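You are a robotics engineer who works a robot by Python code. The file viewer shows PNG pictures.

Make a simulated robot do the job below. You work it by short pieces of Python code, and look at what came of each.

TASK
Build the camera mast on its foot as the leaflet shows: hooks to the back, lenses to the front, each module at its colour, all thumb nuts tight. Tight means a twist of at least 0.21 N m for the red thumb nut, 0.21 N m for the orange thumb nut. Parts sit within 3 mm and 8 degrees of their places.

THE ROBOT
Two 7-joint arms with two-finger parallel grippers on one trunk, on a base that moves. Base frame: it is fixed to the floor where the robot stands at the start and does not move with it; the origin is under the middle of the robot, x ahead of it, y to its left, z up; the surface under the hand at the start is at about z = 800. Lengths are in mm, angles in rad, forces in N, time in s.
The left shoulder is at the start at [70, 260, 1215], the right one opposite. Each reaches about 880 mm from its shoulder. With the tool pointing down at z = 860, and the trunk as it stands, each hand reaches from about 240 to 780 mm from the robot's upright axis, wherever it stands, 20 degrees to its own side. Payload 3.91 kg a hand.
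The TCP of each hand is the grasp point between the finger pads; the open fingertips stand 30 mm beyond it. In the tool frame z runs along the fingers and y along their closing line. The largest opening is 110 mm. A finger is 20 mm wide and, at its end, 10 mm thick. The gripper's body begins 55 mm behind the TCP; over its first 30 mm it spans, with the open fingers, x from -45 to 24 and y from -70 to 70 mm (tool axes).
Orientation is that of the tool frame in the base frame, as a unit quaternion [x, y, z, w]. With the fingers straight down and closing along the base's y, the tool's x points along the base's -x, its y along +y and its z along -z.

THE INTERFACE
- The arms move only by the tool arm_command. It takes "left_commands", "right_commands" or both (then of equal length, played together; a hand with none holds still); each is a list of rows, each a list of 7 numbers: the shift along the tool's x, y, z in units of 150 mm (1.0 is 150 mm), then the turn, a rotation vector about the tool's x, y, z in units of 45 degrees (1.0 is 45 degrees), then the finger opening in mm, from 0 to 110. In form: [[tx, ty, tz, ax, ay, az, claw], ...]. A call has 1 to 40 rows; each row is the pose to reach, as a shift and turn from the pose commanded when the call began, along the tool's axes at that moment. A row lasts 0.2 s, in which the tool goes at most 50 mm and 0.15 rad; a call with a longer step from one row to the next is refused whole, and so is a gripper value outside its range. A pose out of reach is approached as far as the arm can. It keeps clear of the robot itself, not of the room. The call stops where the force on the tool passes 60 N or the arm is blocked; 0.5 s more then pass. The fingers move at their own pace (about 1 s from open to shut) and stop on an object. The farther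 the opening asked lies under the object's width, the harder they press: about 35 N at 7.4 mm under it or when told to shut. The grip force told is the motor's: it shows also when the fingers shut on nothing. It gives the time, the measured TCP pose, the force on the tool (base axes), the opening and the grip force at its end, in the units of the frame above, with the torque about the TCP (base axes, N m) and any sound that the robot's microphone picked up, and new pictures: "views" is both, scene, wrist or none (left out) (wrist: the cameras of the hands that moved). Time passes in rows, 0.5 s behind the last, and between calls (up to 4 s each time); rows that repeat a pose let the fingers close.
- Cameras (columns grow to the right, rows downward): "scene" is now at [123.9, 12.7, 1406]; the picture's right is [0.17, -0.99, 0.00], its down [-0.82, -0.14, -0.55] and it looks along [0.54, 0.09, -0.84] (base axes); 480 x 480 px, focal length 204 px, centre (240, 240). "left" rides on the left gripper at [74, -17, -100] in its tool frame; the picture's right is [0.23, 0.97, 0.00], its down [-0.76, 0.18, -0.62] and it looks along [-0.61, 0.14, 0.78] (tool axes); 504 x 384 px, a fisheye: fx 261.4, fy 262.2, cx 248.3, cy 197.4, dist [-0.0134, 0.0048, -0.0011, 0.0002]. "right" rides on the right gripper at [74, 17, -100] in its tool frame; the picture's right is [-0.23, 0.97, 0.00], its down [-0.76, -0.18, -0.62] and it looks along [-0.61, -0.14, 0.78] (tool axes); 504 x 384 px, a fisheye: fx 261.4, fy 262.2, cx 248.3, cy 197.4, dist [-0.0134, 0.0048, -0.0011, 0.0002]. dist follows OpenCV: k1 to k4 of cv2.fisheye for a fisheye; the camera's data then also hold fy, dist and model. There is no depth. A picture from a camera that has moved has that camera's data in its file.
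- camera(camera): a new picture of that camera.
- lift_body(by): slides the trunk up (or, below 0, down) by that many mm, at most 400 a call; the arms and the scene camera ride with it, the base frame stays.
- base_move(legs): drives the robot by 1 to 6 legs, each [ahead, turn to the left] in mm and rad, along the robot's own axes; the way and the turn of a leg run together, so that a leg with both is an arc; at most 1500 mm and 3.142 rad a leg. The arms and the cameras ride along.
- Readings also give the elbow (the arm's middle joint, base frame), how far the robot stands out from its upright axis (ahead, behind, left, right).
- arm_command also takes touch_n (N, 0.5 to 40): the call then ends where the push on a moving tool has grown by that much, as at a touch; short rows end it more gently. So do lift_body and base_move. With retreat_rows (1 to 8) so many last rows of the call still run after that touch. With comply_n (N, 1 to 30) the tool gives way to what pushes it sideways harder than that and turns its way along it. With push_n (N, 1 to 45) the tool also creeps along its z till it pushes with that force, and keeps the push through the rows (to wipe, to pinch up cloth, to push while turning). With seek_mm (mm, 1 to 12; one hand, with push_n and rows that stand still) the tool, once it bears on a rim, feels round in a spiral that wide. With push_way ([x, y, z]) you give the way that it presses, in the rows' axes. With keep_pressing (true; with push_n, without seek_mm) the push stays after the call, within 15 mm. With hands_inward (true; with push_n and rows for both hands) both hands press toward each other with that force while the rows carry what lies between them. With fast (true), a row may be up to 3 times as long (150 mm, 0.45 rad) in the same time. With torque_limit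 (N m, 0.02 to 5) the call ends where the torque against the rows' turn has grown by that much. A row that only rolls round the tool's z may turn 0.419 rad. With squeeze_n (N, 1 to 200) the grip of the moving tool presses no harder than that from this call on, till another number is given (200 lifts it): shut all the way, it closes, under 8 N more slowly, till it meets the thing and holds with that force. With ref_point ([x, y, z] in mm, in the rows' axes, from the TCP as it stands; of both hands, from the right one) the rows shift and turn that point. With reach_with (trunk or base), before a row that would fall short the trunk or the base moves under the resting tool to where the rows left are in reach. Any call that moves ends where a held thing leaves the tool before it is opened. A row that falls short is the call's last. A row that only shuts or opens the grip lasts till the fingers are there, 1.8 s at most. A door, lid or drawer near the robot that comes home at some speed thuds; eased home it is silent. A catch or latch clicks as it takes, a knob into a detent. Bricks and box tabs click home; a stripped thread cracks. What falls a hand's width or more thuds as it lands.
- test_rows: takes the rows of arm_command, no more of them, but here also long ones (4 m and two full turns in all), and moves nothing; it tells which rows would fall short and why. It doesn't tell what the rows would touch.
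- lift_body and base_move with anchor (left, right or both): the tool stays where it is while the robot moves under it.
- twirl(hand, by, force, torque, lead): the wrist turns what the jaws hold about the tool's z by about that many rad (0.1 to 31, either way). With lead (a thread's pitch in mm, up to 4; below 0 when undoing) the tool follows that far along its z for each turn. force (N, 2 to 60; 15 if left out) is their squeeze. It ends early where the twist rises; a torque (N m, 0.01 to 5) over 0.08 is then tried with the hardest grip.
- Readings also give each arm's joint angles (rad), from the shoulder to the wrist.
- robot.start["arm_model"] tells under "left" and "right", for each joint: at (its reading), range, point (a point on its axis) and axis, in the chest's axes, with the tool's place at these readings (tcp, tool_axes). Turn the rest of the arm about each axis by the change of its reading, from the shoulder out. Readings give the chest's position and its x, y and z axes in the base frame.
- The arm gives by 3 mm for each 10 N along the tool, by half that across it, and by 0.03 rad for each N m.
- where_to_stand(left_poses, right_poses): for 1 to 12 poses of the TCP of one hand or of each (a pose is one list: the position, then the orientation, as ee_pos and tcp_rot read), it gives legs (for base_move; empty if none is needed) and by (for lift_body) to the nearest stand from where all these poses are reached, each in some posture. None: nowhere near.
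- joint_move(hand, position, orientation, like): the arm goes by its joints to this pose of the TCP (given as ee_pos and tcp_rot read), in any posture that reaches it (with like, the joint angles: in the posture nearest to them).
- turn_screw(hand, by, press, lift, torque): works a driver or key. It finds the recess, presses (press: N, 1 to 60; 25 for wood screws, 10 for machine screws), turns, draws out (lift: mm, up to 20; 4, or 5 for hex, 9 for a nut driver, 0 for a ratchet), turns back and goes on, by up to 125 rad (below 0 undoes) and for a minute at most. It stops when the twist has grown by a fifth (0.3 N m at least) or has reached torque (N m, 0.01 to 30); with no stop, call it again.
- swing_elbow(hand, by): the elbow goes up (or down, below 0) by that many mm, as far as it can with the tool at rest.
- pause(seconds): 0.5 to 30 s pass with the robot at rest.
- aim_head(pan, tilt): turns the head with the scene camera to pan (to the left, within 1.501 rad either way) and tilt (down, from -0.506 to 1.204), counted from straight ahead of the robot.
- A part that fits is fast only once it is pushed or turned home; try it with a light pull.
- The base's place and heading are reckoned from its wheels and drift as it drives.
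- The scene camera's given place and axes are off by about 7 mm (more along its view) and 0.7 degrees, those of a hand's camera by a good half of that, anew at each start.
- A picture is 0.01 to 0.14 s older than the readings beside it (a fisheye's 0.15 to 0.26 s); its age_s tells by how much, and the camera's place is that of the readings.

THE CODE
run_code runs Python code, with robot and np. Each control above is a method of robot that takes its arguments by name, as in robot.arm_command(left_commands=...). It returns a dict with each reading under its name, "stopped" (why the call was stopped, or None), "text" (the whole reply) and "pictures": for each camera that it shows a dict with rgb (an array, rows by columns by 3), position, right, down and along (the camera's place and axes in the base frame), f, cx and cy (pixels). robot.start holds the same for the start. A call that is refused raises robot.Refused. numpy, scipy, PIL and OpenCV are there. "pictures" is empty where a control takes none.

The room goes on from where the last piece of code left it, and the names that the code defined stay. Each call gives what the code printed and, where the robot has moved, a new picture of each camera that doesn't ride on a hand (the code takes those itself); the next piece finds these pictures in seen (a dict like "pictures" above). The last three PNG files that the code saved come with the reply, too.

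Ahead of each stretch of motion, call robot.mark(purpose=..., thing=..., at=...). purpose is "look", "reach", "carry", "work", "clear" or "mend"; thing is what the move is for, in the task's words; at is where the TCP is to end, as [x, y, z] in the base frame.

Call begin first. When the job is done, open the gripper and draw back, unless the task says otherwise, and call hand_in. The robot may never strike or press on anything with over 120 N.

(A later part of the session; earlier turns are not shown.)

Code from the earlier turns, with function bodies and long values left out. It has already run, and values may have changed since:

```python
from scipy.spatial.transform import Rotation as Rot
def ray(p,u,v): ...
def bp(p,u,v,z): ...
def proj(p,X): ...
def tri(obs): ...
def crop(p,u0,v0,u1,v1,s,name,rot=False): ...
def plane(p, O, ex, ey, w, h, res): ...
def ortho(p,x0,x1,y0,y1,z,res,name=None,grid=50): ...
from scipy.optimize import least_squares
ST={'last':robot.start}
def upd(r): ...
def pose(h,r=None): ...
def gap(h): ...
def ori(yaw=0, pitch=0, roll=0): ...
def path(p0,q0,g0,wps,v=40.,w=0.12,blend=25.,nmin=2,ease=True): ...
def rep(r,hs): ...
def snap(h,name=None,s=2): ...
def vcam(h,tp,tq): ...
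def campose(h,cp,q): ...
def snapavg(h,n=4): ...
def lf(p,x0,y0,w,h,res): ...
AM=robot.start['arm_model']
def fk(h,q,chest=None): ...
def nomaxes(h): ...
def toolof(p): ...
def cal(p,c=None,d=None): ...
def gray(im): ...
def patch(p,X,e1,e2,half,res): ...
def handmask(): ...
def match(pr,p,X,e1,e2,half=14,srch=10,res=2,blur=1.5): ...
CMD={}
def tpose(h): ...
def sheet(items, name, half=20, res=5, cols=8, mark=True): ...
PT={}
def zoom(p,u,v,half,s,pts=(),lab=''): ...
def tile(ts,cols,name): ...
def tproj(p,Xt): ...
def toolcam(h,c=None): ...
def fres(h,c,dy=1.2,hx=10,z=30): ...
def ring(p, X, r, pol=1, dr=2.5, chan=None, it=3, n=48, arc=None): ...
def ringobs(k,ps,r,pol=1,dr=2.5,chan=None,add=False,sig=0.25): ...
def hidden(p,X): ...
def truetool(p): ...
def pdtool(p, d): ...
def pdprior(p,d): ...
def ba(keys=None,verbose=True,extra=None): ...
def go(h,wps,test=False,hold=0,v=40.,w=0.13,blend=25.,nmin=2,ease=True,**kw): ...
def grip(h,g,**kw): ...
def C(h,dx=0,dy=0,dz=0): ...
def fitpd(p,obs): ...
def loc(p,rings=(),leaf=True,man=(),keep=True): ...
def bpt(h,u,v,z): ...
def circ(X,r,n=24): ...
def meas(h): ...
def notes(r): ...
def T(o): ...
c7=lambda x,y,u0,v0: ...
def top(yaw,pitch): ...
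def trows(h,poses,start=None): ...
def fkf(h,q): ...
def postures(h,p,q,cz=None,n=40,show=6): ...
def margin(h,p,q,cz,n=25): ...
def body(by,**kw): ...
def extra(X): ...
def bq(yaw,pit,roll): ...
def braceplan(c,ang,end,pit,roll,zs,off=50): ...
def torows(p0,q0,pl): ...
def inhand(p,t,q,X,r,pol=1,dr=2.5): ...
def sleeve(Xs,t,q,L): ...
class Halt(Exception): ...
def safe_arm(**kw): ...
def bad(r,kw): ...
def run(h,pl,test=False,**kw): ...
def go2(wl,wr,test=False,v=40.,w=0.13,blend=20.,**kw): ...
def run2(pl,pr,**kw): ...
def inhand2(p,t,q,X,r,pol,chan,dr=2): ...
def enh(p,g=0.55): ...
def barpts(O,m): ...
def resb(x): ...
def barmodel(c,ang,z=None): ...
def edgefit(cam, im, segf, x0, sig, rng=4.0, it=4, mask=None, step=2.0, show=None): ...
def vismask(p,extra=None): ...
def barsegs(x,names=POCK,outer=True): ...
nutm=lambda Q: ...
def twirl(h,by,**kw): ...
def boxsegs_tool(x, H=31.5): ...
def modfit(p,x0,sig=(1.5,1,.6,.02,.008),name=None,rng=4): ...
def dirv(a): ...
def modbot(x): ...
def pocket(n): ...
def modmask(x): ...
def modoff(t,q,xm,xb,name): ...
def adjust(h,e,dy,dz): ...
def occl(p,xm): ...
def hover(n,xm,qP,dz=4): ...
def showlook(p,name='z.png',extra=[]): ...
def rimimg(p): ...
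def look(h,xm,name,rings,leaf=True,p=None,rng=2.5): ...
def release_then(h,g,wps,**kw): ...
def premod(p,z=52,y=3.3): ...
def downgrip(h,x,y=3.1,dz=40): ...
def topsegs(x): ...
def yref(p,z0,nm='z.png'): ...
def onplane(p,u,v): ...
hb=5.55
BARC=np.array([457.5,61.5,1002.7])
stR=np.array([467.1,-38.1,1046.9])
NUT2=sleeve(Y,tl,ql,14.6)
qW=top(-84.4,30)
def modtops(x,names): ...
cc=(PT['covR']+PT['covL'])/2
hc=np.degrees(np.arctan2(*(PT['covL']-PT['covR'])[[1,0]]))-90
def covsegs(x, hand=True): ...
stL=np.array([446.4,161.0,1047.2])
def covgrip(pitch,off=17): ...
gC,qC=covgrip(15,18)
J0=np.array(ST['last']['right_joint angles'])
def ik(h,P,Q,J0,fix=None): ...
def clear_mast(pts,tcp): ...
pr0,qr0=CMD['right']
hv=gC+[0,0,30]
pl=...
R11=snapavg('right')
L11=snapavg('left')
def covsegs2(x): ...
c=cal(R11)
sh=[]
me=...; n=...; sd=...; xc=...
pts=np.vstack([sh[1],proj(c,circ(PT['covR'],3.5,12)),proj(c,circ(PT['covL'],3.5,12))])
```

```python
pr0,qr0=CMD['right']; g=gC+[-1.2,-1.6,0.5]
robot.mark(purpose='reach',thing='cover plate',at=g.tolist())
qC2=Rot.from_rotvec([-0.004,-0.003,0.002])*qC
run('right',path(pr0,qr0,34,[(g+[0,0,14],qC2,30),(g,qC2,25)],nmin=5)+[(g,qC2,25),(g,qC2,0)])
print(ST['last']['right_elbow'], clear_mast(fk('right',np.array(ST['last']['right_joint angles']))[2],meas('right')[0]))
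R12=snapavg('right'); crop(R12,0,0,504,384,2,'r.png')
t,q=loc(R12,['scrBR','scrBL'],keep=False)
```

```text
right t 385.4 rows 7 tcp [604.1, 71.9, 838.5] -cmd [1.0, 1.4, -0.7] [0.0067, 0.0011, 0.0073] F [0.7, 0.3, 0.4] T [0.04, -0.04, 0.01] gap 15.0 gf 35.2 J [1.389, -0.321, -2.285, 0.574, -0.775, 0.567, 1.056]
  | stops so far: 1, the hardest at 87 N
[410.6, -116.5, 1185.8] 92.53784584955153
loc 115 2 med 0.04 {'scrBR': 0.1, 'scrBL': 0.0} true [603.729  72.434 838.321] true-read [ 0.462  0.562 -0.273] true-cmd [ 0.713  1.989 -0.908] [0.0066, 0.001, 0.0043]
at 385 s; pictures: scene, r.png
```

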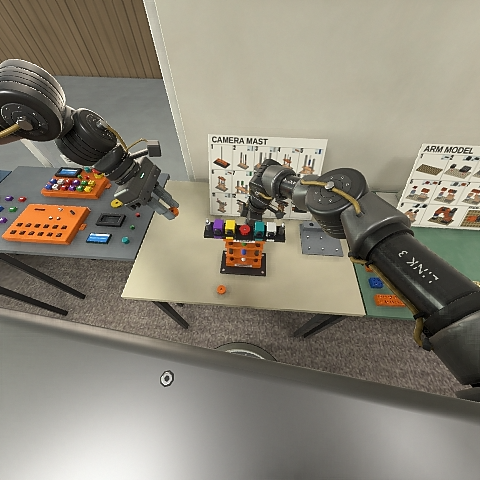

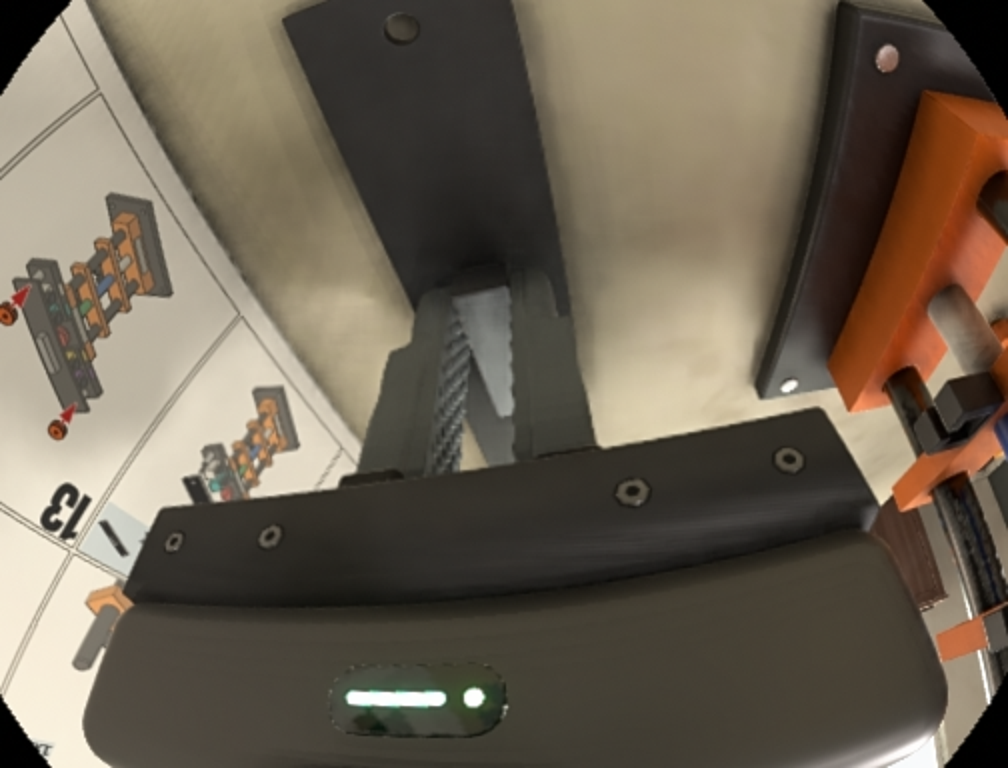

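```python
def covsegs3(x):
    a=23.9; S_=[((a,-108,0),(a,-30,0)),((-a,-100,0),(-a,-30,0)),((8.1,-30,11.8),(-5,-30,11.8)),((8.1,-25,11.8),(8.1,28,11.8))]
    Rr=Rot.from_euler('z',x[3])*Rot.from_rotvec([x[4],x[5],0])
    return Rr.apply(np.array(S_,float).reshape(-1,3)).reshape(-1,2,3)+x[:3]
c=cal(R12); sh=[]
xc2,sd,n,me=edgefit(c,R12['rgb'],covsegs3,xc[:6],[1.5,1.5,.2,.015,.001,.001],show=sh,mask=vismask(R12),rng=4)
hR,rr,e=ring(R12,xc2[:3]-100*dirv(np.degrees(xc2[3])+90),3.5,0,1.2); print(xc2,n,me,hR,rr,e,xc2[:3]-100*dirv(np.degrees(xc2[3])+90))
ax=dirv(np.degrees(xc2[3])+90)
COV=dict(R=q.inv().apply(hR-t),L=q.inv().apply(hR+200*ax-t),q=q.inv()*Rot.from_euler('z',xc2[3]))
tile([zoom(R12,235,90,95,5,np.vstack([sh[1],proj(c,circ(hR,rr,12))]))],1,'z.png')
hs=np.arctan2(*(stL-stR)[[1,0]])-np.pi/2; print(np.degrees(hs),np.linalg.norm(stL-stR))
qB=Rot.from_euler('z',hs)*COV['q'].inv(); mid=(stL+stR)/2
hB=mid+[0,0,4+6]-qB.apply((COV['R']+COV['L'])/2); print(hB)
qBc=Rot.from_rotvec([-0.004,-0.002,-0.002])*qB
pr0,qr0=CMD['right']
wr=[(pr0+[0,0,25],None,0,16),((596,68,1000),None),((570,60,1104),qBc),(hB+[12,2,12],qBc),(hB,qBc,0,10)]
go('right',wr,v=38,test=True)
```

```text
[599.998  96.46  804.556   0.138   0.     -0.   ] 97 0.08 [613.329  -3.238 804.556] 3.3952004439212824 0.16266766965452728 [613.721  -2.594 804.556]
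5.935594047869035 200.17339983124631
[ 460.075   37.941 1090.815]
15 every row is in reach
at 385 s; pictures: scene, z.png
```

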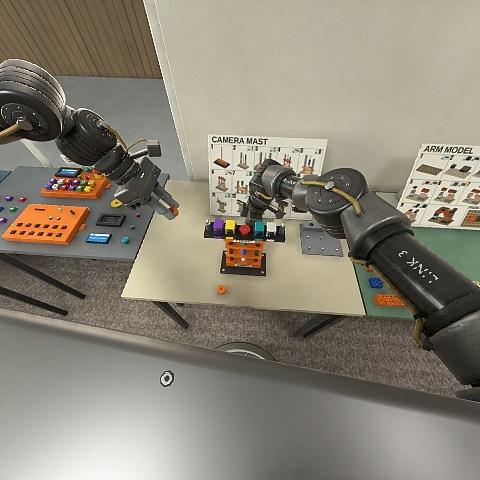

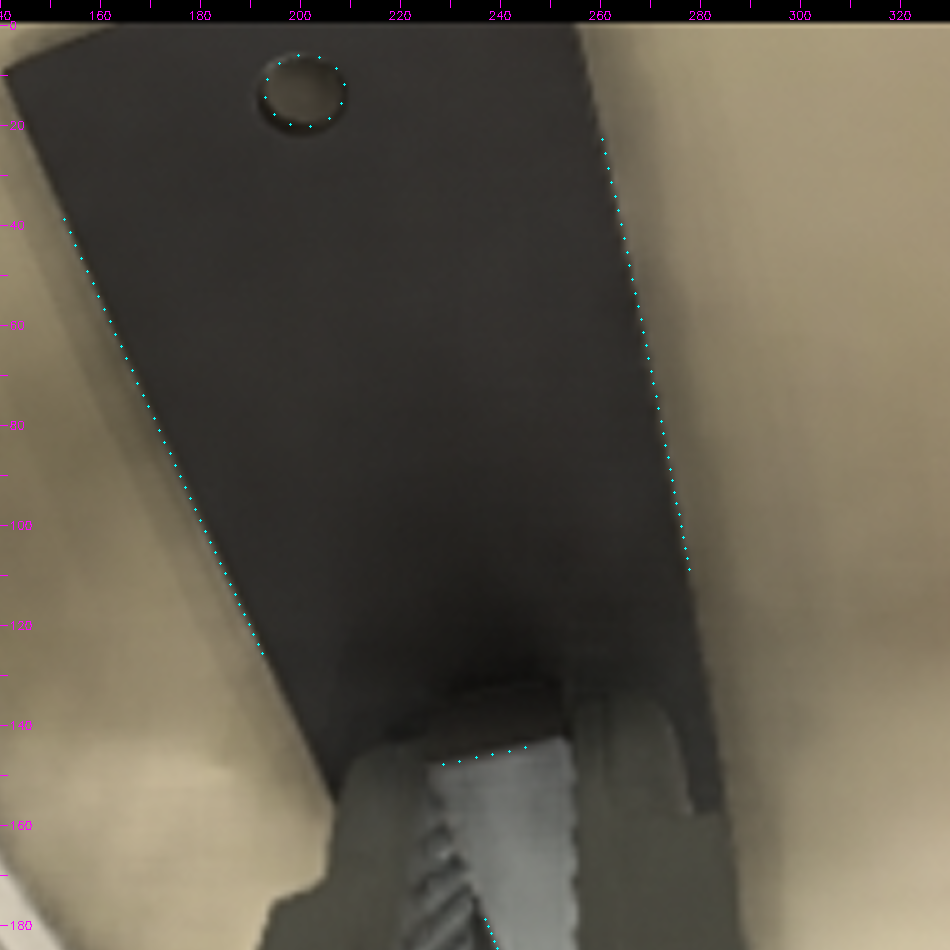

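```python
hR=bp(c,200.6,14.3,804.556); COV['R']=q.inv().apply(hR-t); COV['L']=q.inv().apply(hR+200*ax-t)
robot.mark(purpose='carry',thing='cover plate',at=hB.tolist())
go('right',wr,v=38)
R13=snapavg('right'); L13=snapavg('left'); crop(R13,0,0,504,384,2,'r.png')
t,q=loc(R13,['or1','tb1','scrFL'],keep=False); c=cal(R13)
tl,ql=loc(L13,['scrBL','scrFL','or1'],keep=False); cl=cal(L13)
cR=t+q.apply(COV['R']); cL=t+q.apply(COV['L']); print(cR-stR,cL-stL)
tile([zoom(R13,200,25,25,16,np.vstack([proj(c,circ(cR,3.75,16)),proj(c,circ(stR,2.1,10))])),zoom(L13,265,35,25,16,np.vstack([proj(cl,circ(cL,3.75,16)),proj(cl,circ(stL,2.1,10))]))],2,'z.png')
```

```text
right t 388.7 rows 15 tcp [460.5, 36.8, 1090.4] -cmd [0.5, -1.1, -0.4] [0.0024, -0.0004, 0.0094] F [-0.2, -0.1, -1.1] T [-0.03, 0.05, 0.0] gap 14.9 gf 35.2 J [1.915, 0.094, -1.78, 1.791, -1.049, 0.278, 1.66]
  | stops so far: 1, the hardest at 87 N
loc 116 13 med 0.1 {'or1': 0.0, 'scrFL': 0.4} true [ 460.827   37.721 1090.898] true-read [1.157 0.439 0.33 ] true-cmd [ 0.753 -0.22   0.083] [0.0016, -0.0037, 0.0061]
loc 117 3 med 0.08 {'scrBL': 0.1, 'scrFL': 0.1, 'or1': 0.0} true [ 435.935  257.599 1091.496] true-read [ 0.1  -0.29  0.06] true-cmd [-0.065 -0.401  1.496] [0.0008, -0.0006, 0.0043]
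[ 1.478  0.285 10.456] [0.687 0.026 9.562]
at 389 s; pictures: scene, r.png, z.png
```

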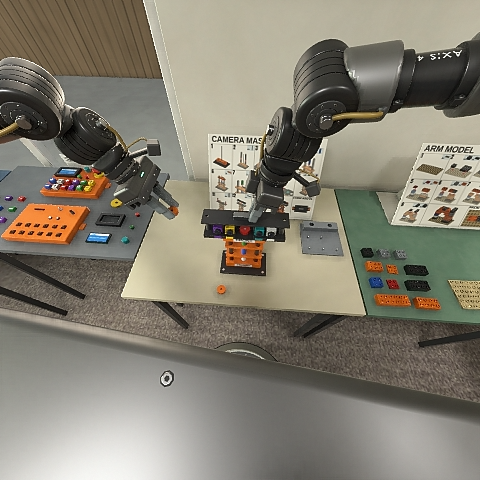

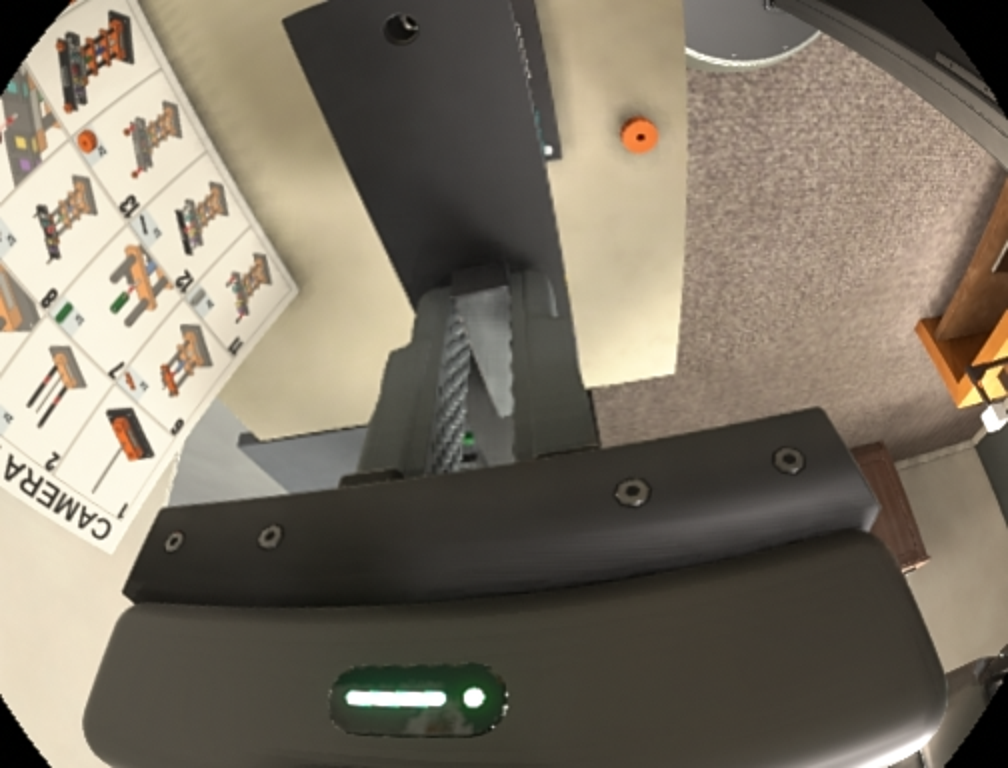

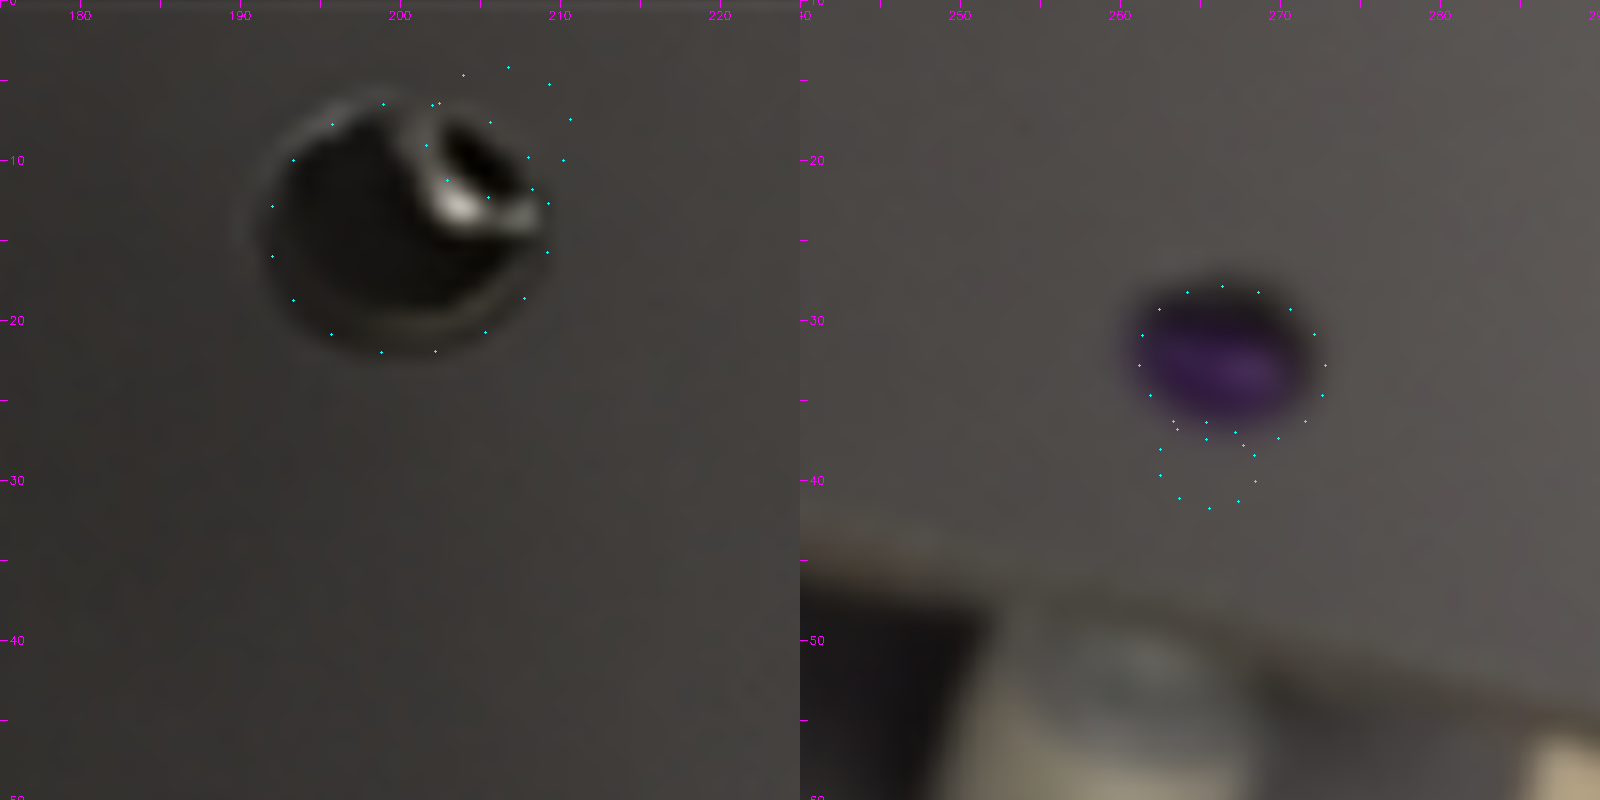

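```python
pr0,qr0=CMD['right']; s=np.array([-1.3,0.0,0]); q1=Rot.from_rotvec([0.002,0.002,-0.002])*qr0
r=run('right',[(pr0+s+[0,0,-d],q1,0) for d in (1,3.5,6,9,14,20,23.5,26,28)],touch_n=6)
R14=snapavg('right'); L14=snapavg('left')
t,q=loc(R14,['or1','scrFL'],keep=False); print(t+q.apply(COV['R']),t+q.apply(COV['L']))
tile([zoom(R14,215,45,45,9),zoom(L14,260,50,45,9)],2,'z.png')
```

```text
right t 390.7 rows 9 tcp [458.7, 37.0, 1073.9] -cmd [-0.0, -0.9, -0.2] [0.0081, -0.0053, 0.0056] F [2.1, -0.3, -1.6] T [-0.01, -0.06, -0.02] gap 14.9 gf 35.4 J [1.88, 0.094, -1.789, 1.803, -1.04, 0.232, 1.665]
  | stops so far: 1, the hardest at 87 N
  | stopped in row 7 (right hand): the force on the tool changed by as much as was asked; the commanded pose now lies on the row's line, as far along as the tool got
loc 118 12 med 0.12 {'or1': 0.2, 'scrFL': 0.2} true [ 459.085   37.112 1073.526] true-read [ 0.487  0.666 -0.386] true-cmd [ 0.31  -0.829 -0.589] [0.0091, -0.0049, 0.0034]
[ 466.458  -38.136 1039.259] [ 445.89   160.8   1040.577]
at 391 s; pictures: scene, z.png
```

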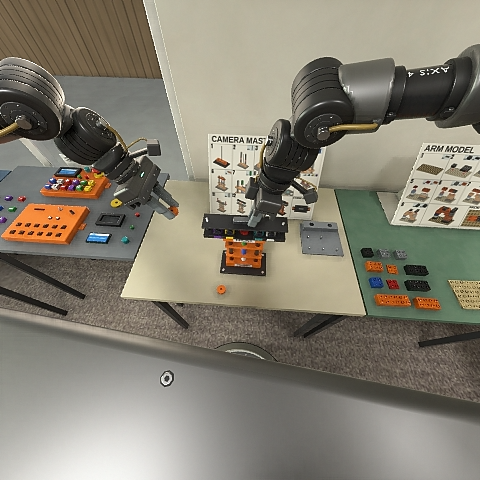

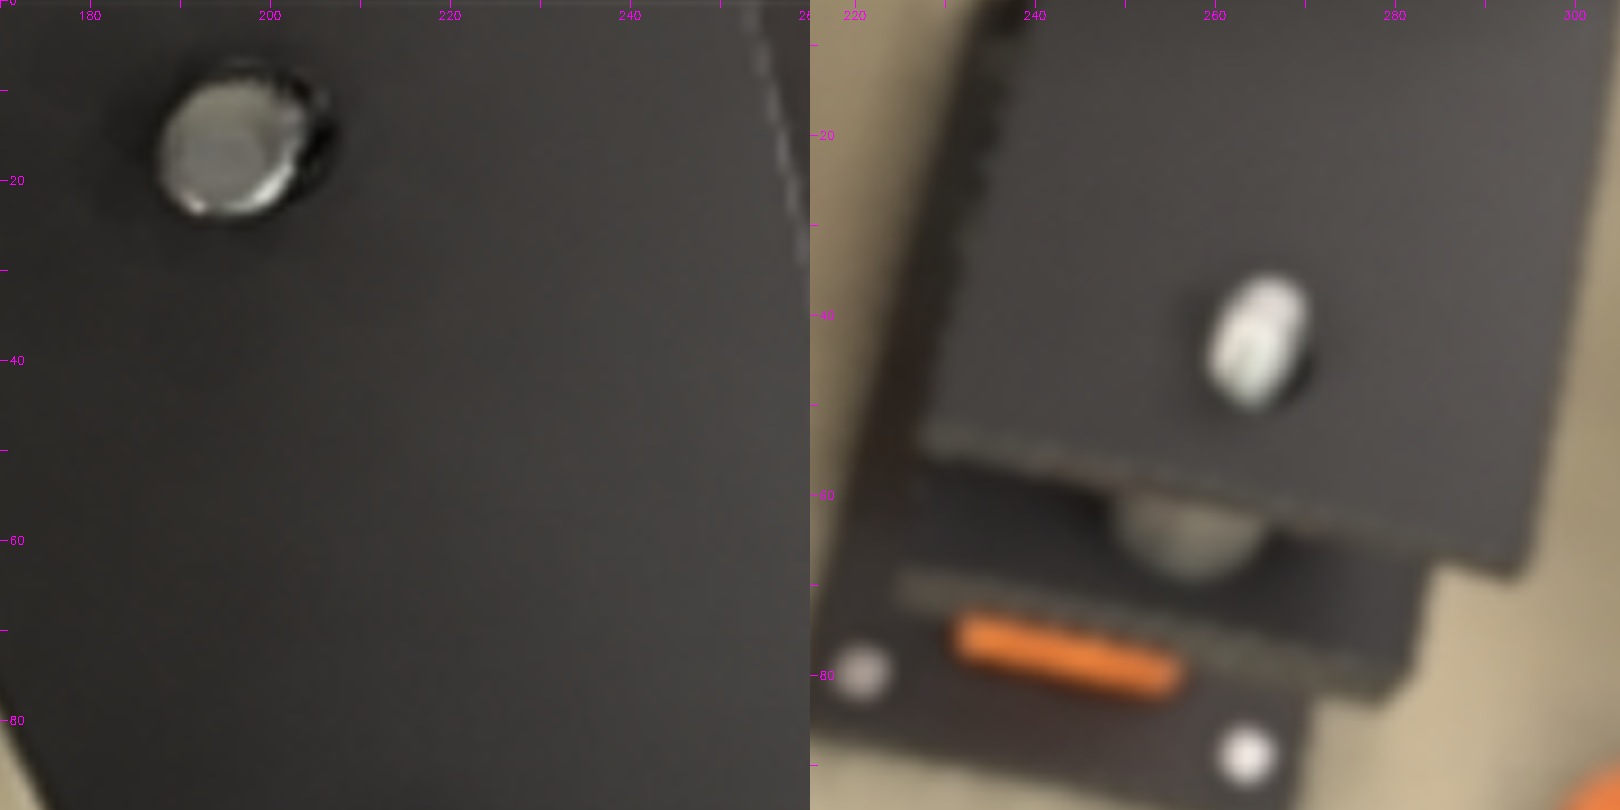

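```python
pr0,qr0=CMD['right']; s=np.array([0.9,0.1,0]); q1=Rot.from_rotvec([-0.004,0.003,0])*qr0
r=run('right',[(pr0+s+[0,0,-d],q1,0) for d in (0,2,4.5,6.5,8.5,10.5)],touch_n=7)
R14=snapavg('right'); L14=snapavg('left')
t,q=loc(R14,['or1','scrFL'],keep=False); print(t+q.apply(COV['R']),t+q.apply(COV['L']))
tile([zoom(R14,215,45,45,9),zoom(L14,260,50,45,9)],2,'z.png')
```

```text
right t 392.7 rows 6 tcp [460.5, 37.5, 1068.1] -cmd [0.8, -0.6, -0.1] [0.0161, 0.0016, 0.0073] F [0.9, 0.6, 0.1] T [0.2, 0.04, 0.01] gap 14.9 gf 35.0 J [1.864, 0.094, -1.794, 1.791, -1.035, 0.232, 1.651]
  | stops so far: 1, the hardest at 87 N
  | stopped in row 6 (right hand): the force on the tool changed by as much as was asked; the commanded pose now lies on the row's line, as far along as the tool got
loc 120 11 med 0.1 {'or1': 0.0, 'scrFL': 0.2} true [ 460.094   37.804 1067.771] true-read [-0.005  0.348 -0.471] true-cmd [ 0.419 -0.237 -0.394] [0.0158, 0.0015, 0.0046]
[ 467.238  -37.343 1033.236] [ 446.441  161.562 1035.279]
at 393 s; pictures: scene, z.png
```

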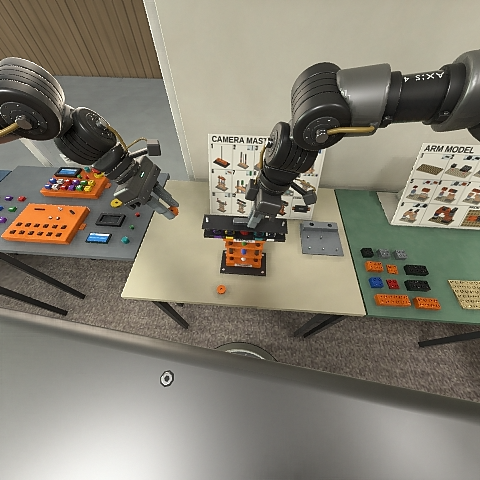

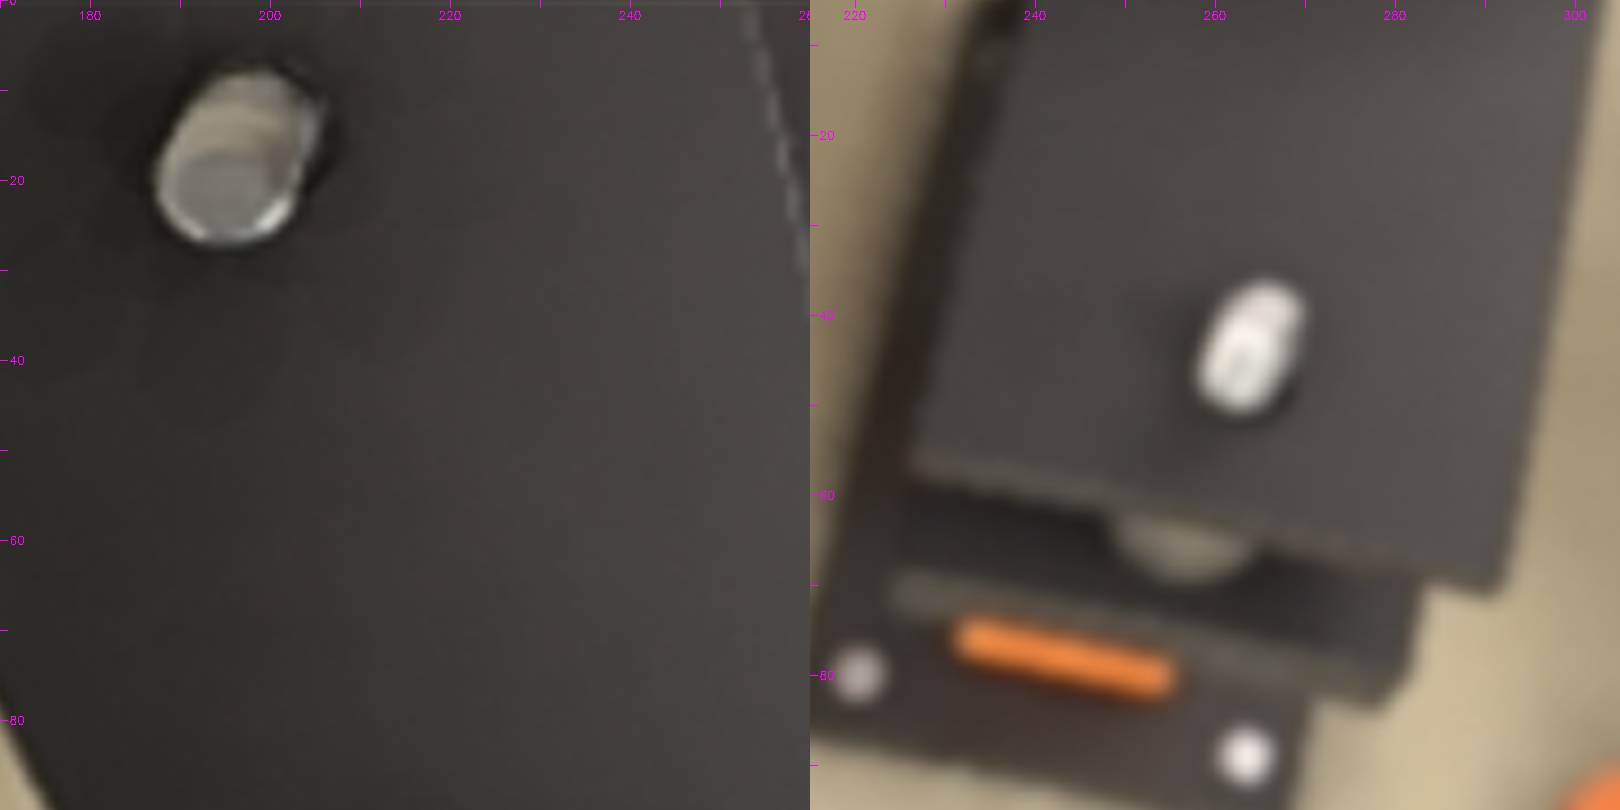

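```python
loc(L11,['scrBL','scrFL','or1'],keep=False); loc(L14,['scrBL','scrFL','or1'],keep=False)
c11=cal(L11); c14=cal(L14)
for z in (1027,1028.6,1030,1032): print(z,ring(L11,[*stL[:2],z],7,-1,1.5,arc=(-20,200)))
ay=dirv(np.degrees(hs)+90); axx=dirv(np.degrees(hs))
def endpts(z): return np.array([[*(stL+12*ay+w*axx)[:2],z] for w in np.linspace(-24,24,13)])
tile([zoom(L11,260,50,30,13,proj(c11,np.vstack([circ([*stL[:2],1028.6],7),circ([*stL[:2],1002.4],7),circ(stL,2.1,10)]))),zoom(L14,260,50,39,10,proj(c14,np.vstack([endpts(1032.6),endpts(1028.6),circ([*stL[:2],1032.6],3.75,16)])))],2,'z.png')
S=snapavg('scene',8); crop(S,195,200,295,250,12,'s.png')
```

```text
loc 114 3 med 0.09 {'scrBL': 0.1, 'scrFL': 0.1, 'or1': 0.1} true [ 435.859  257.564 1091.422] true-read [ 0.023 -0.219  0.086] true-cmd [-0.141 -0.436  1.422] [0.001, -0.0005, 0.0037]
loc 121 3 med 0.11 {'scrBL': 0.1, 'scrFL': 0.2, 'or1': 0.1} true [ 435.527  257.636 1090.632] true-read [ 0.052 -0.522  0.195] true-cmd [-0.473 -0.364  0.632] [0.0002, -0.0009, 0.0039]
1027 (array([ 445.603,  160.397, 1027.   ]), np.float64(7.479306990855244), 0.05657129846280151)
1028.6 (array([ 445.652,  161.135, 1028.6  ]), np.float64(7.414251651013435), 0.0563343862707959)
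1030 (array([ 445.696,  161.781, 1030.   ]), np.float64(7.35748398812014), 0.055961125415917135)
1032 (array([ 445.758,  162.704, 1032.   ]), np.float64(7.276790431398868), 0.05506852231125414)
at 393 s; pictures: z.png, s.png
```

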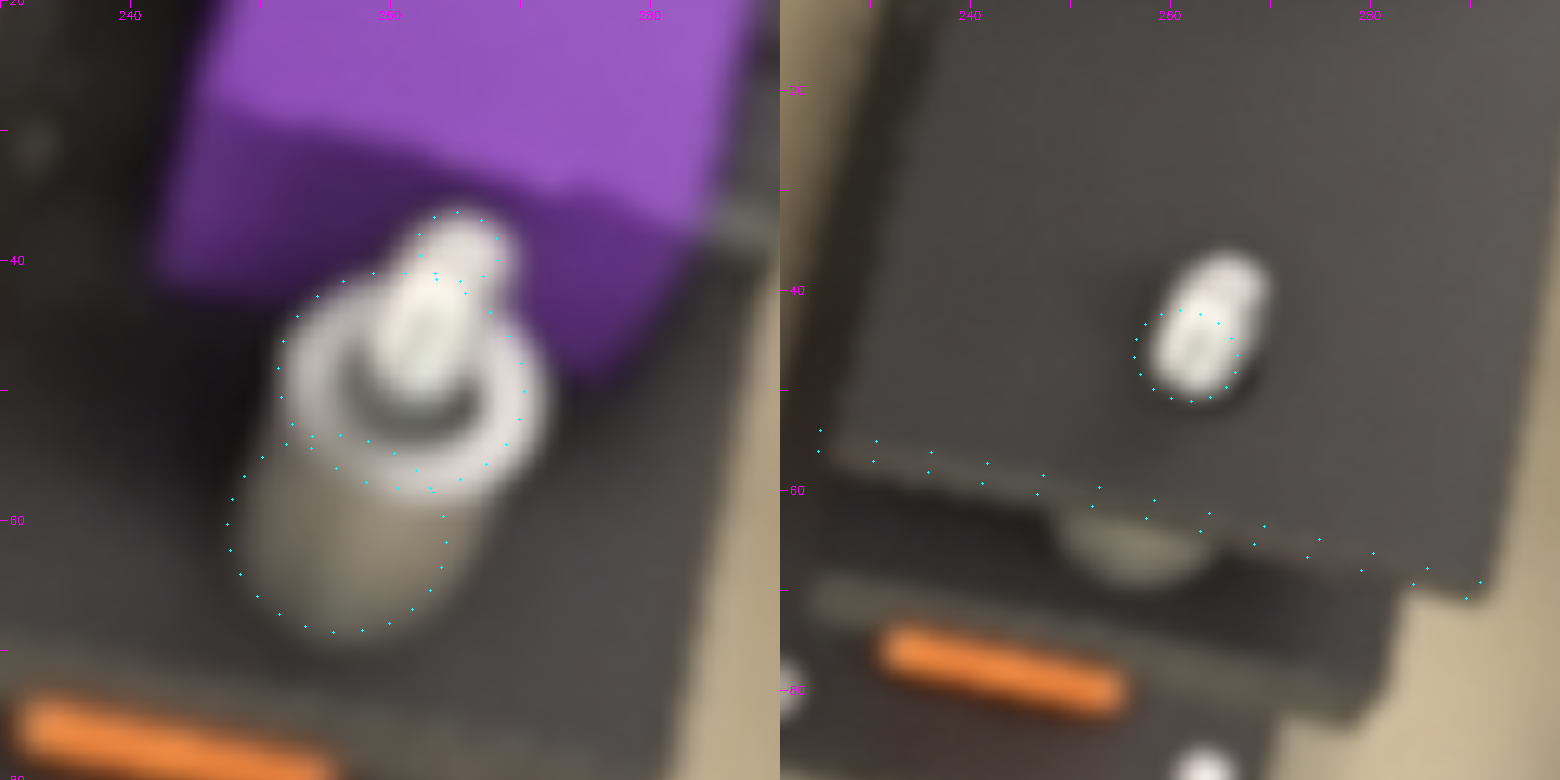

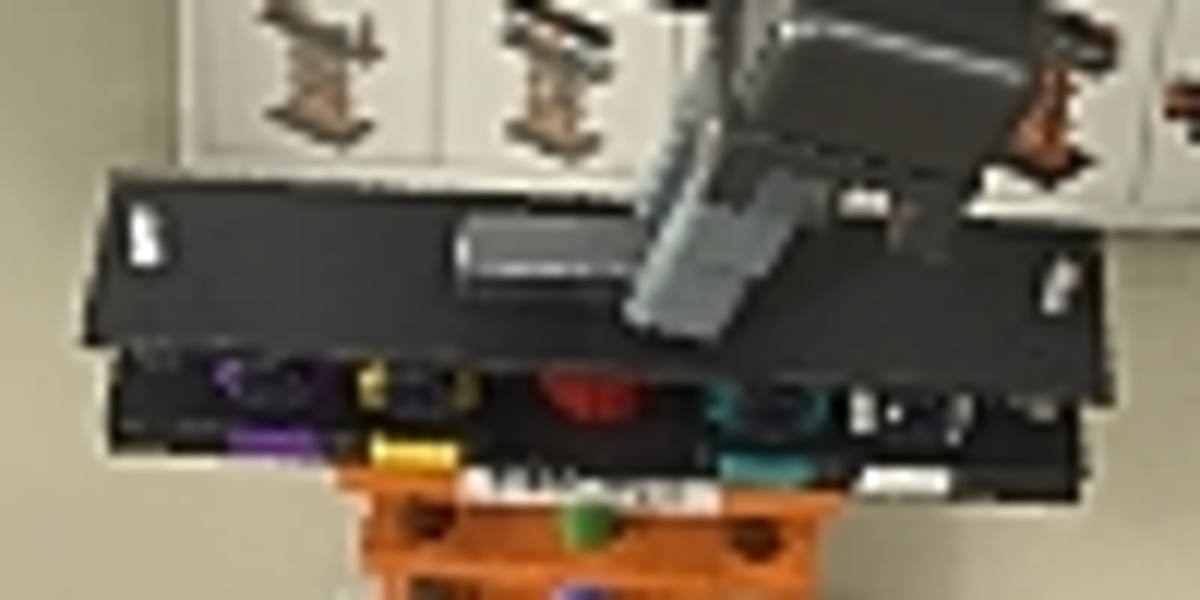

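```python
pr0,qr0=CMD['right']; o1=np.array([345.3,117,837.])
for yw,pt in ((95,0),(60,0),(30,0),(95,20),(60,20),(45,25)):
    qq=ori(yw,pt); print('R',yw,pt,trows('right',[(pr0+[0,0,30],qr0),((345,80,1090),qq),(o1+[0,0,100],qq),(o1,qq)])[:230])
JL=np.array(ST['last']['left_joint angles'])
for yw in (-85,-45,0,45,95,185):
    for nm,P in (('or1',o1),('stR',stR+[0,0,25]),('stL',stL+[0,0,25])):
        J=JL.copy(); J[6]=-1.4+np.radians(yw+85)*1.0
        J[6]=(J[6]+np.pi)%(2*np.pi)-np.pi
        j,e=ik('left',P,top(yw,0),J); pts=fk('left',j)[2]; print(yw,nm,j.round(2),round(e,1),pts[3].round(),pts[4].round(),pts[5].round())
```

```text
R 95 0 every row is in reach
R 60 0 every row is in reach
R 30 0 right hand would fall short: row 2, 3 (row 2: joint 5, 7 at its end (1 is at the shoulder); short by 13.0 mm and 0.122 rad; another posture of the arm reaches the last pose; with reach_with the robot looks for a place from which t
R 95 20 every row is in reach
R 60 20 every row is in reach
R 45 25 right hand would fall short: row 2, 3 (row 2: joint 5, 7 at its end (1 is at the shoulder); short by 14.0 mm and 0.105 rad; another posture of the arm reaches the last pose; with reach_with the robot looks for a place from which t
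-85 or1 [ 1.3   0.26 -1.92  2.08 -1.33 -0.43 -1.23] 0.0 [ 427.  329. 1160.] [ 376.  109. 1098.] [ 345.  117. 1027.]
-85 stR [ 1.86 -0.09 -1.74  1.59 -1.37  0.29 -1.37] 0.0 [ 429.  195. 1371.] [ 445.  -36. 1336.] [ 467.  -38. 1262.]
-85 stL [ 1.84  0.44 -1.69  2.1  -1.44  0.21 -1.4 ] 0.0 [ 413.  395. 1360.] [ 430.  162. 1338.] [ 446.  161. 1262.]
-45 or1 [ 1.3   0.26 -1.92  2.08 -1.33 -0.43 -0.54] 0.0 [ 427.  329. 1160.] [ 377.  109. 1098.] [ 345.  117. 1027.]
-45 stR [ 1.86 -0.09 -1.74  1.59 -1.37  0.29 -0.67] 0.0 [ 429.  195. 1371.] [ 445.  -36. 1336.] [ 467.  -38. 1262.]
-45 stL [ 1.84  0.44 -1.69  2.1  -1.44  0.21 -0.7 ] 0.0 [ 413.  395. 1360.] [ 430.  162. 1338.] [ 446.  161. 1262.]
0 or1 [ 1.3   0.26 -1.92  2.08 -1.33 -0.43  0.25] 0.0 [ 427.  329. 1160.] [ 377.  109. 1098.] [ 345.  117. 1027.]
0 stR [ 1.86 -0.09 -1.74  1.59 -1.37  0.29  0.12] 0.0 [ 429.  195. 1371.] [ 446.  -36. 1336.] [ 467.  -38. 1262.]
0 stL [ 1.84  0.44 -1.69  2.1  -1.44  0.21  0.08] 0.0 [ 413.  395. 1360.] [ 431.  162. 1338.] [ 446.  161. 1262.]
45 or1 [ 1.3   0.26 -1.92  2.08 -1.33 -0.43  1.03] 0.0 [ 427.  329. 1160.] [ 377.  109. 1098.] [ 345.  117. 1027.]
45 stR [ 1.86 -0.09 -1.74  1.59 -1.37  0.29  0.9 ] 0.0 [ 429.  195. 1371.] [ 446.  -36. 1336.] [ 467.  -38. 1262.]
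45 stL [ 1.84  0.44 -1.69  2.1  -1.44  0.21  0.87] 0.0 [ 413.  395. 1360.] [ 431.  162. 1338.] [ 446.  161. 1262.]
95 or1 [ 1.3   0.26 -1.92  2.08 -1.33 -0.43  1.91] 0.0 [ 427.  329. 1160.] [ 377.  109. 1098.] [ 345.  117. 1027.]
95 stR [ 1.86 -0.09 -1.74  1.59 -1.37  0.29  1.77] 0.0 [ 429.  195. 1371.] [ 446.  -36. 1336.] [ 467.  -38. 1262.]
95 stL [ 1.84  0.44 -1.69  2.1  -1.44  0.21  1.74] 0.0 [ 413.  395. 1360.] [ 430.  162. 1338.] [ 446.  161. 1262.]
185 or1 [ 1.3   0.26 -1.92  2.08 -1.33 -0.43 -2.81] 0.0 [ 427.  329. 1160.] [ 376.  109. 1098.] [ 345.  117. 1027.]
185 stR [ 1.86 -0.09 -1.74  1.59 -1.37  0.29 -2.94] 0.0 [ 429.  195. 1371.] [ 445.  -36. 1336.] [ 467.  -38. 1262.]
185 stL [ 1.84  0.44 -1.69  2.1  -1.44  0.21 -2.97] 0.0 [ 413.  395. 1360.] [ 430.  162. 1338.] [ 446.  161. 1262.]
at 393 s; pictures: scene
```

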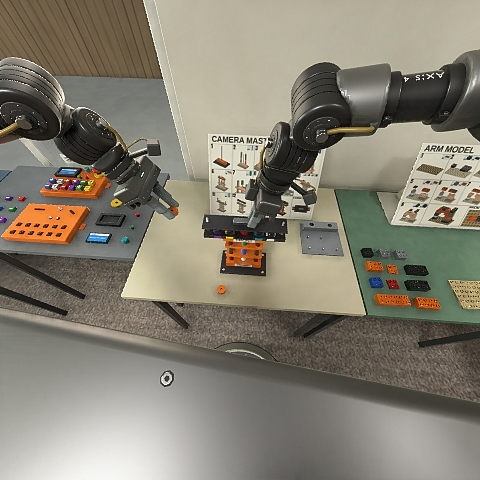

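```python
JR=np.array(ST['last']['right_joint angles'])
def axes(h,J):
    m=AM[h]; Rr=np.eye(3); out=[]
    for i in range(7):
        a=np.array(m['axis'][i]); a=a/np.linalg.norm(a); out.append(Rr@a); Rr=Rr@Rot.from_rotvec(a*(J[i]-m['at'][i])).as_matrix()
    return np.array(out)
def cyl(P,a,r,l0,l1):
    u=np.cross(a,[0,0,1.]); u/=np.linalg.norm(u); v=np.cross(a,u); an=np.linspace(0,2*np.pi,28,endpoint=False)
    return np.vstack([P+a*l+r*(np.cos(an)[:,None]*u+np.sin(an)[:,None]*v) for l in(l0,l1)])
pts=fk('right',JR)[2]; A=axes('right',JR); print(pts.round(),A.round(2))
cs=cal(S); pp=np.vstack([cyl(pts[4],A[4],40,-40,40),cyl(pts[5],A[5],35,-40,40)])
tile([zoom(S,310,135,90,5,np.vstack([proj(cs,pp),proj(cs,pts[4:])]))],1,'z.png')
for h,J0_,qq in (('right',JR,ori(95)),('left',np.array([1.3,.26,-1.92,2.08,-1.33,-.43,-2.8]),top(185,0))):
    for j3 in (-1.7,-2.0,-2.3):
        j,e=ik(h,o1,qq,J0_,(2,j3)); p_=fk(h,j)[2]; print(h,j.round(2),round(e),p_[3].round(),p_[4].round(),axes(h,j)[4].round(2),axes(h,j)[5].round(2))
```

```text
[[  70. -188. 1269.]
 [  70. -260. 1269.]
 [ 178. -271. 1302.]
 [ 435. -266. 1372.]
 [ 451.  -37. 1323.]
 [ 466.  -14. 1251.]
 [ 464.    1. 1198.]] [[ 0.   -1.   -0.  ]
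 [ 0.29  0.   -0.96]
 [ 0.95 -0.09  0.29]
 [-0.26  0.22  0.94]
 [ 0.96  0.12  0.24]
 [-0.19  0.94  0.27]
 [-0.03  0.27 -0.96]]
right [ 1.17 -0.31 -1.72  1.4  -1.47 -0.37  1.63] 4 [ 391. -115. 1128.] [ 376.  117. 1099.] [ 0.92  0.15 -0.36] [-0.15  0.99  0.02]
right [ 1.38 -0.38 -2.    1.47 -1.2  -0.14  1.78] 0 [ 401.  -92. 1191.] [ 356.  120. 1104.] [ 0.95  0.29 -0.14] [-0.29  0.96 -0.  ]
right [ 1.56 -0.4  -2.24  1.59 -0.83 -0.03  1.9 ] 19 [ 408.  -90. 1246.] [ 359.   88. 1102.] [ 0.91  0.41 -0.03] [-0.4   0.91  0.08]
left [ 1.17  0.32 -1.73  2.07 -1.47 -0.46 -2.88] 8 [ 407.  352. 1122.] [ 385.  120. 1095.] [-0.88  0.17  0.45] [ 0.17  0.99 -0.04]
left [ 1.36  0.24 -2.    2.09 -1.25 -0.41 -2.79] 0 [ 433.  321. 1178.] [ 375.  109. 1098.] [-0.89  0.24  0.4 ] [0.26 0.97 0.  ]
left [ 1.55  0.11 -2.3   2.11 -0.92 -0.36 -2.74] 0 [ 448.  278. 1242.] [ 372.  109. 1099.] [-0.89  0.28  0.36] [0.3  0.95 0.  ]
at 393 s; pictures: z.png
```

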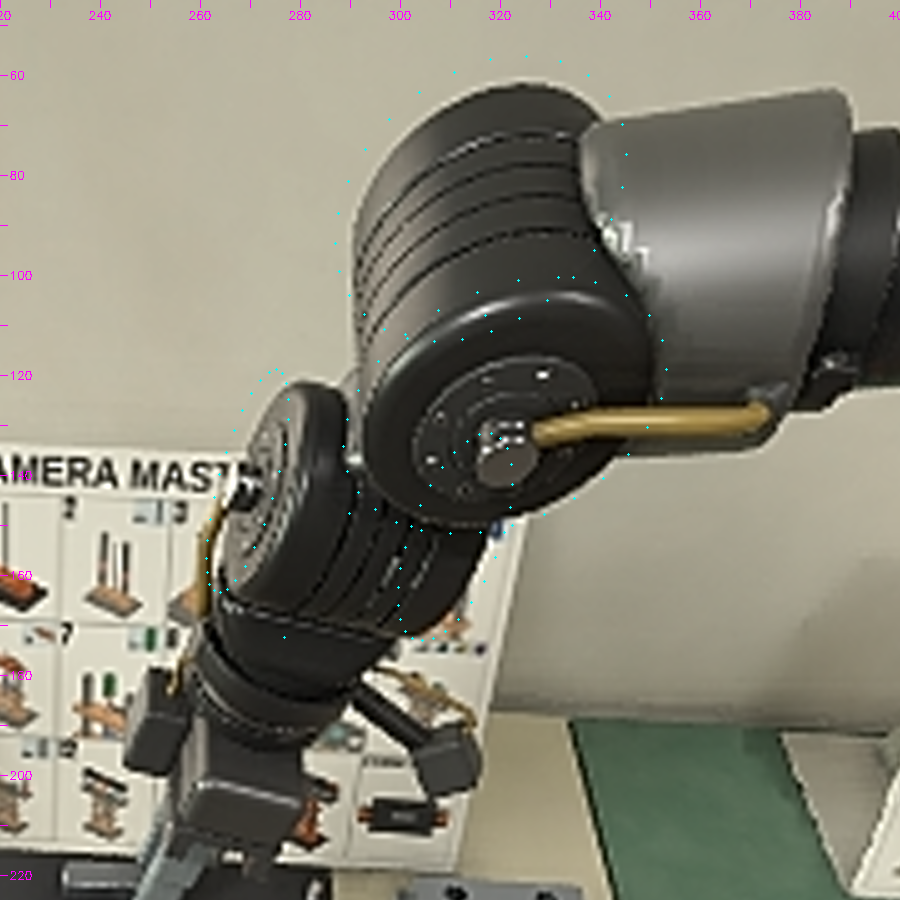

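```python
pl0,ql0=CMD['left']; pr0,qr0=CMD['right']
stLl=np.array([445.8,161.1,1047.2])
qW2=Rot.from_rotvec([0,0,0])*qW
hN=stLl+[0,0,4.5]-qW2.apply(NUT2['bot'])+[0.2,-0.3,-1]
rest=np.array([430.,-290,1110])
robot.mark(purpose='carry',thing='orange thumb nut',at=hN.tolist())
PR=release_then('right',26,[(pr0+[0,-3,22],None,26,18),(pr0+[-3,-40,48],None,30),(rest,None,40)],v=40,blend=18)
PL=[(pl0,ql0,0)]*3+path(pl0,ql0,0,[(hN+[0,12,6],qW2),(hN,qW2,0,8)],nmin=len(PR)-3)
print(len(PL),len(PR),hN)
run2(PL,PR)
L15=snapavg('left'); crop(L15,0,0,504,384,2,'l.png')
tl,ql=loc(L15,['scrBL','scrFL','or1'],keep=False); cl=cal(L15)
nt=tl+ql.apply(NUT2['top']); Yn,rr,e=ring(L15,nt,14,-1,2,chan=[1,0,-1]); print(ql.inv().apply(Yn-tl),rr,e)
nb=tl+ql.apply(NUT2['bot']); print('bottom-stud',nb-stLl)
tile([zoom(L15,245,165,32,12,np.vstack([proj(cl,circ(nt,14)),proj(cl,circ(nb,2.8,12)),proj(cl,circ(stLl,2.1,8))]))],1,'z.png')
```

```text
14 14 [ 444.734  170.992 1085.735]
left t 396.4 tcp [445.5, 170.0, 1086.1] -cmd [0.7, -1.0, 0.4] F [-0.5, 0.2, 0.0] gap 26.4 35.1
right t 396.4 tcp [433.1, -290.1, 1107.2] -cmd [3.1, -0.1, -2.8] F [0.3, -0.2, -0.4] gap 39.7 0.1
  | stops so far: 1, the hardest at 87 N
loc 123 4 med 0.1 {'or1': 0.1} true [ 444.054  170.043 1087.207] true-read [ 0.231 -0.202 -0.137] true-cmd [-0.68  -0.949  1.472] [0.0022, -0.0006, 0.005]
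[-0.978 -0.241 23.031] 13.759792173752246 0.1674695224192293
bottom-stud [-0.409 -1.165  4.95 ]
at 396 s; pictures: scene, l.png, z.png
```

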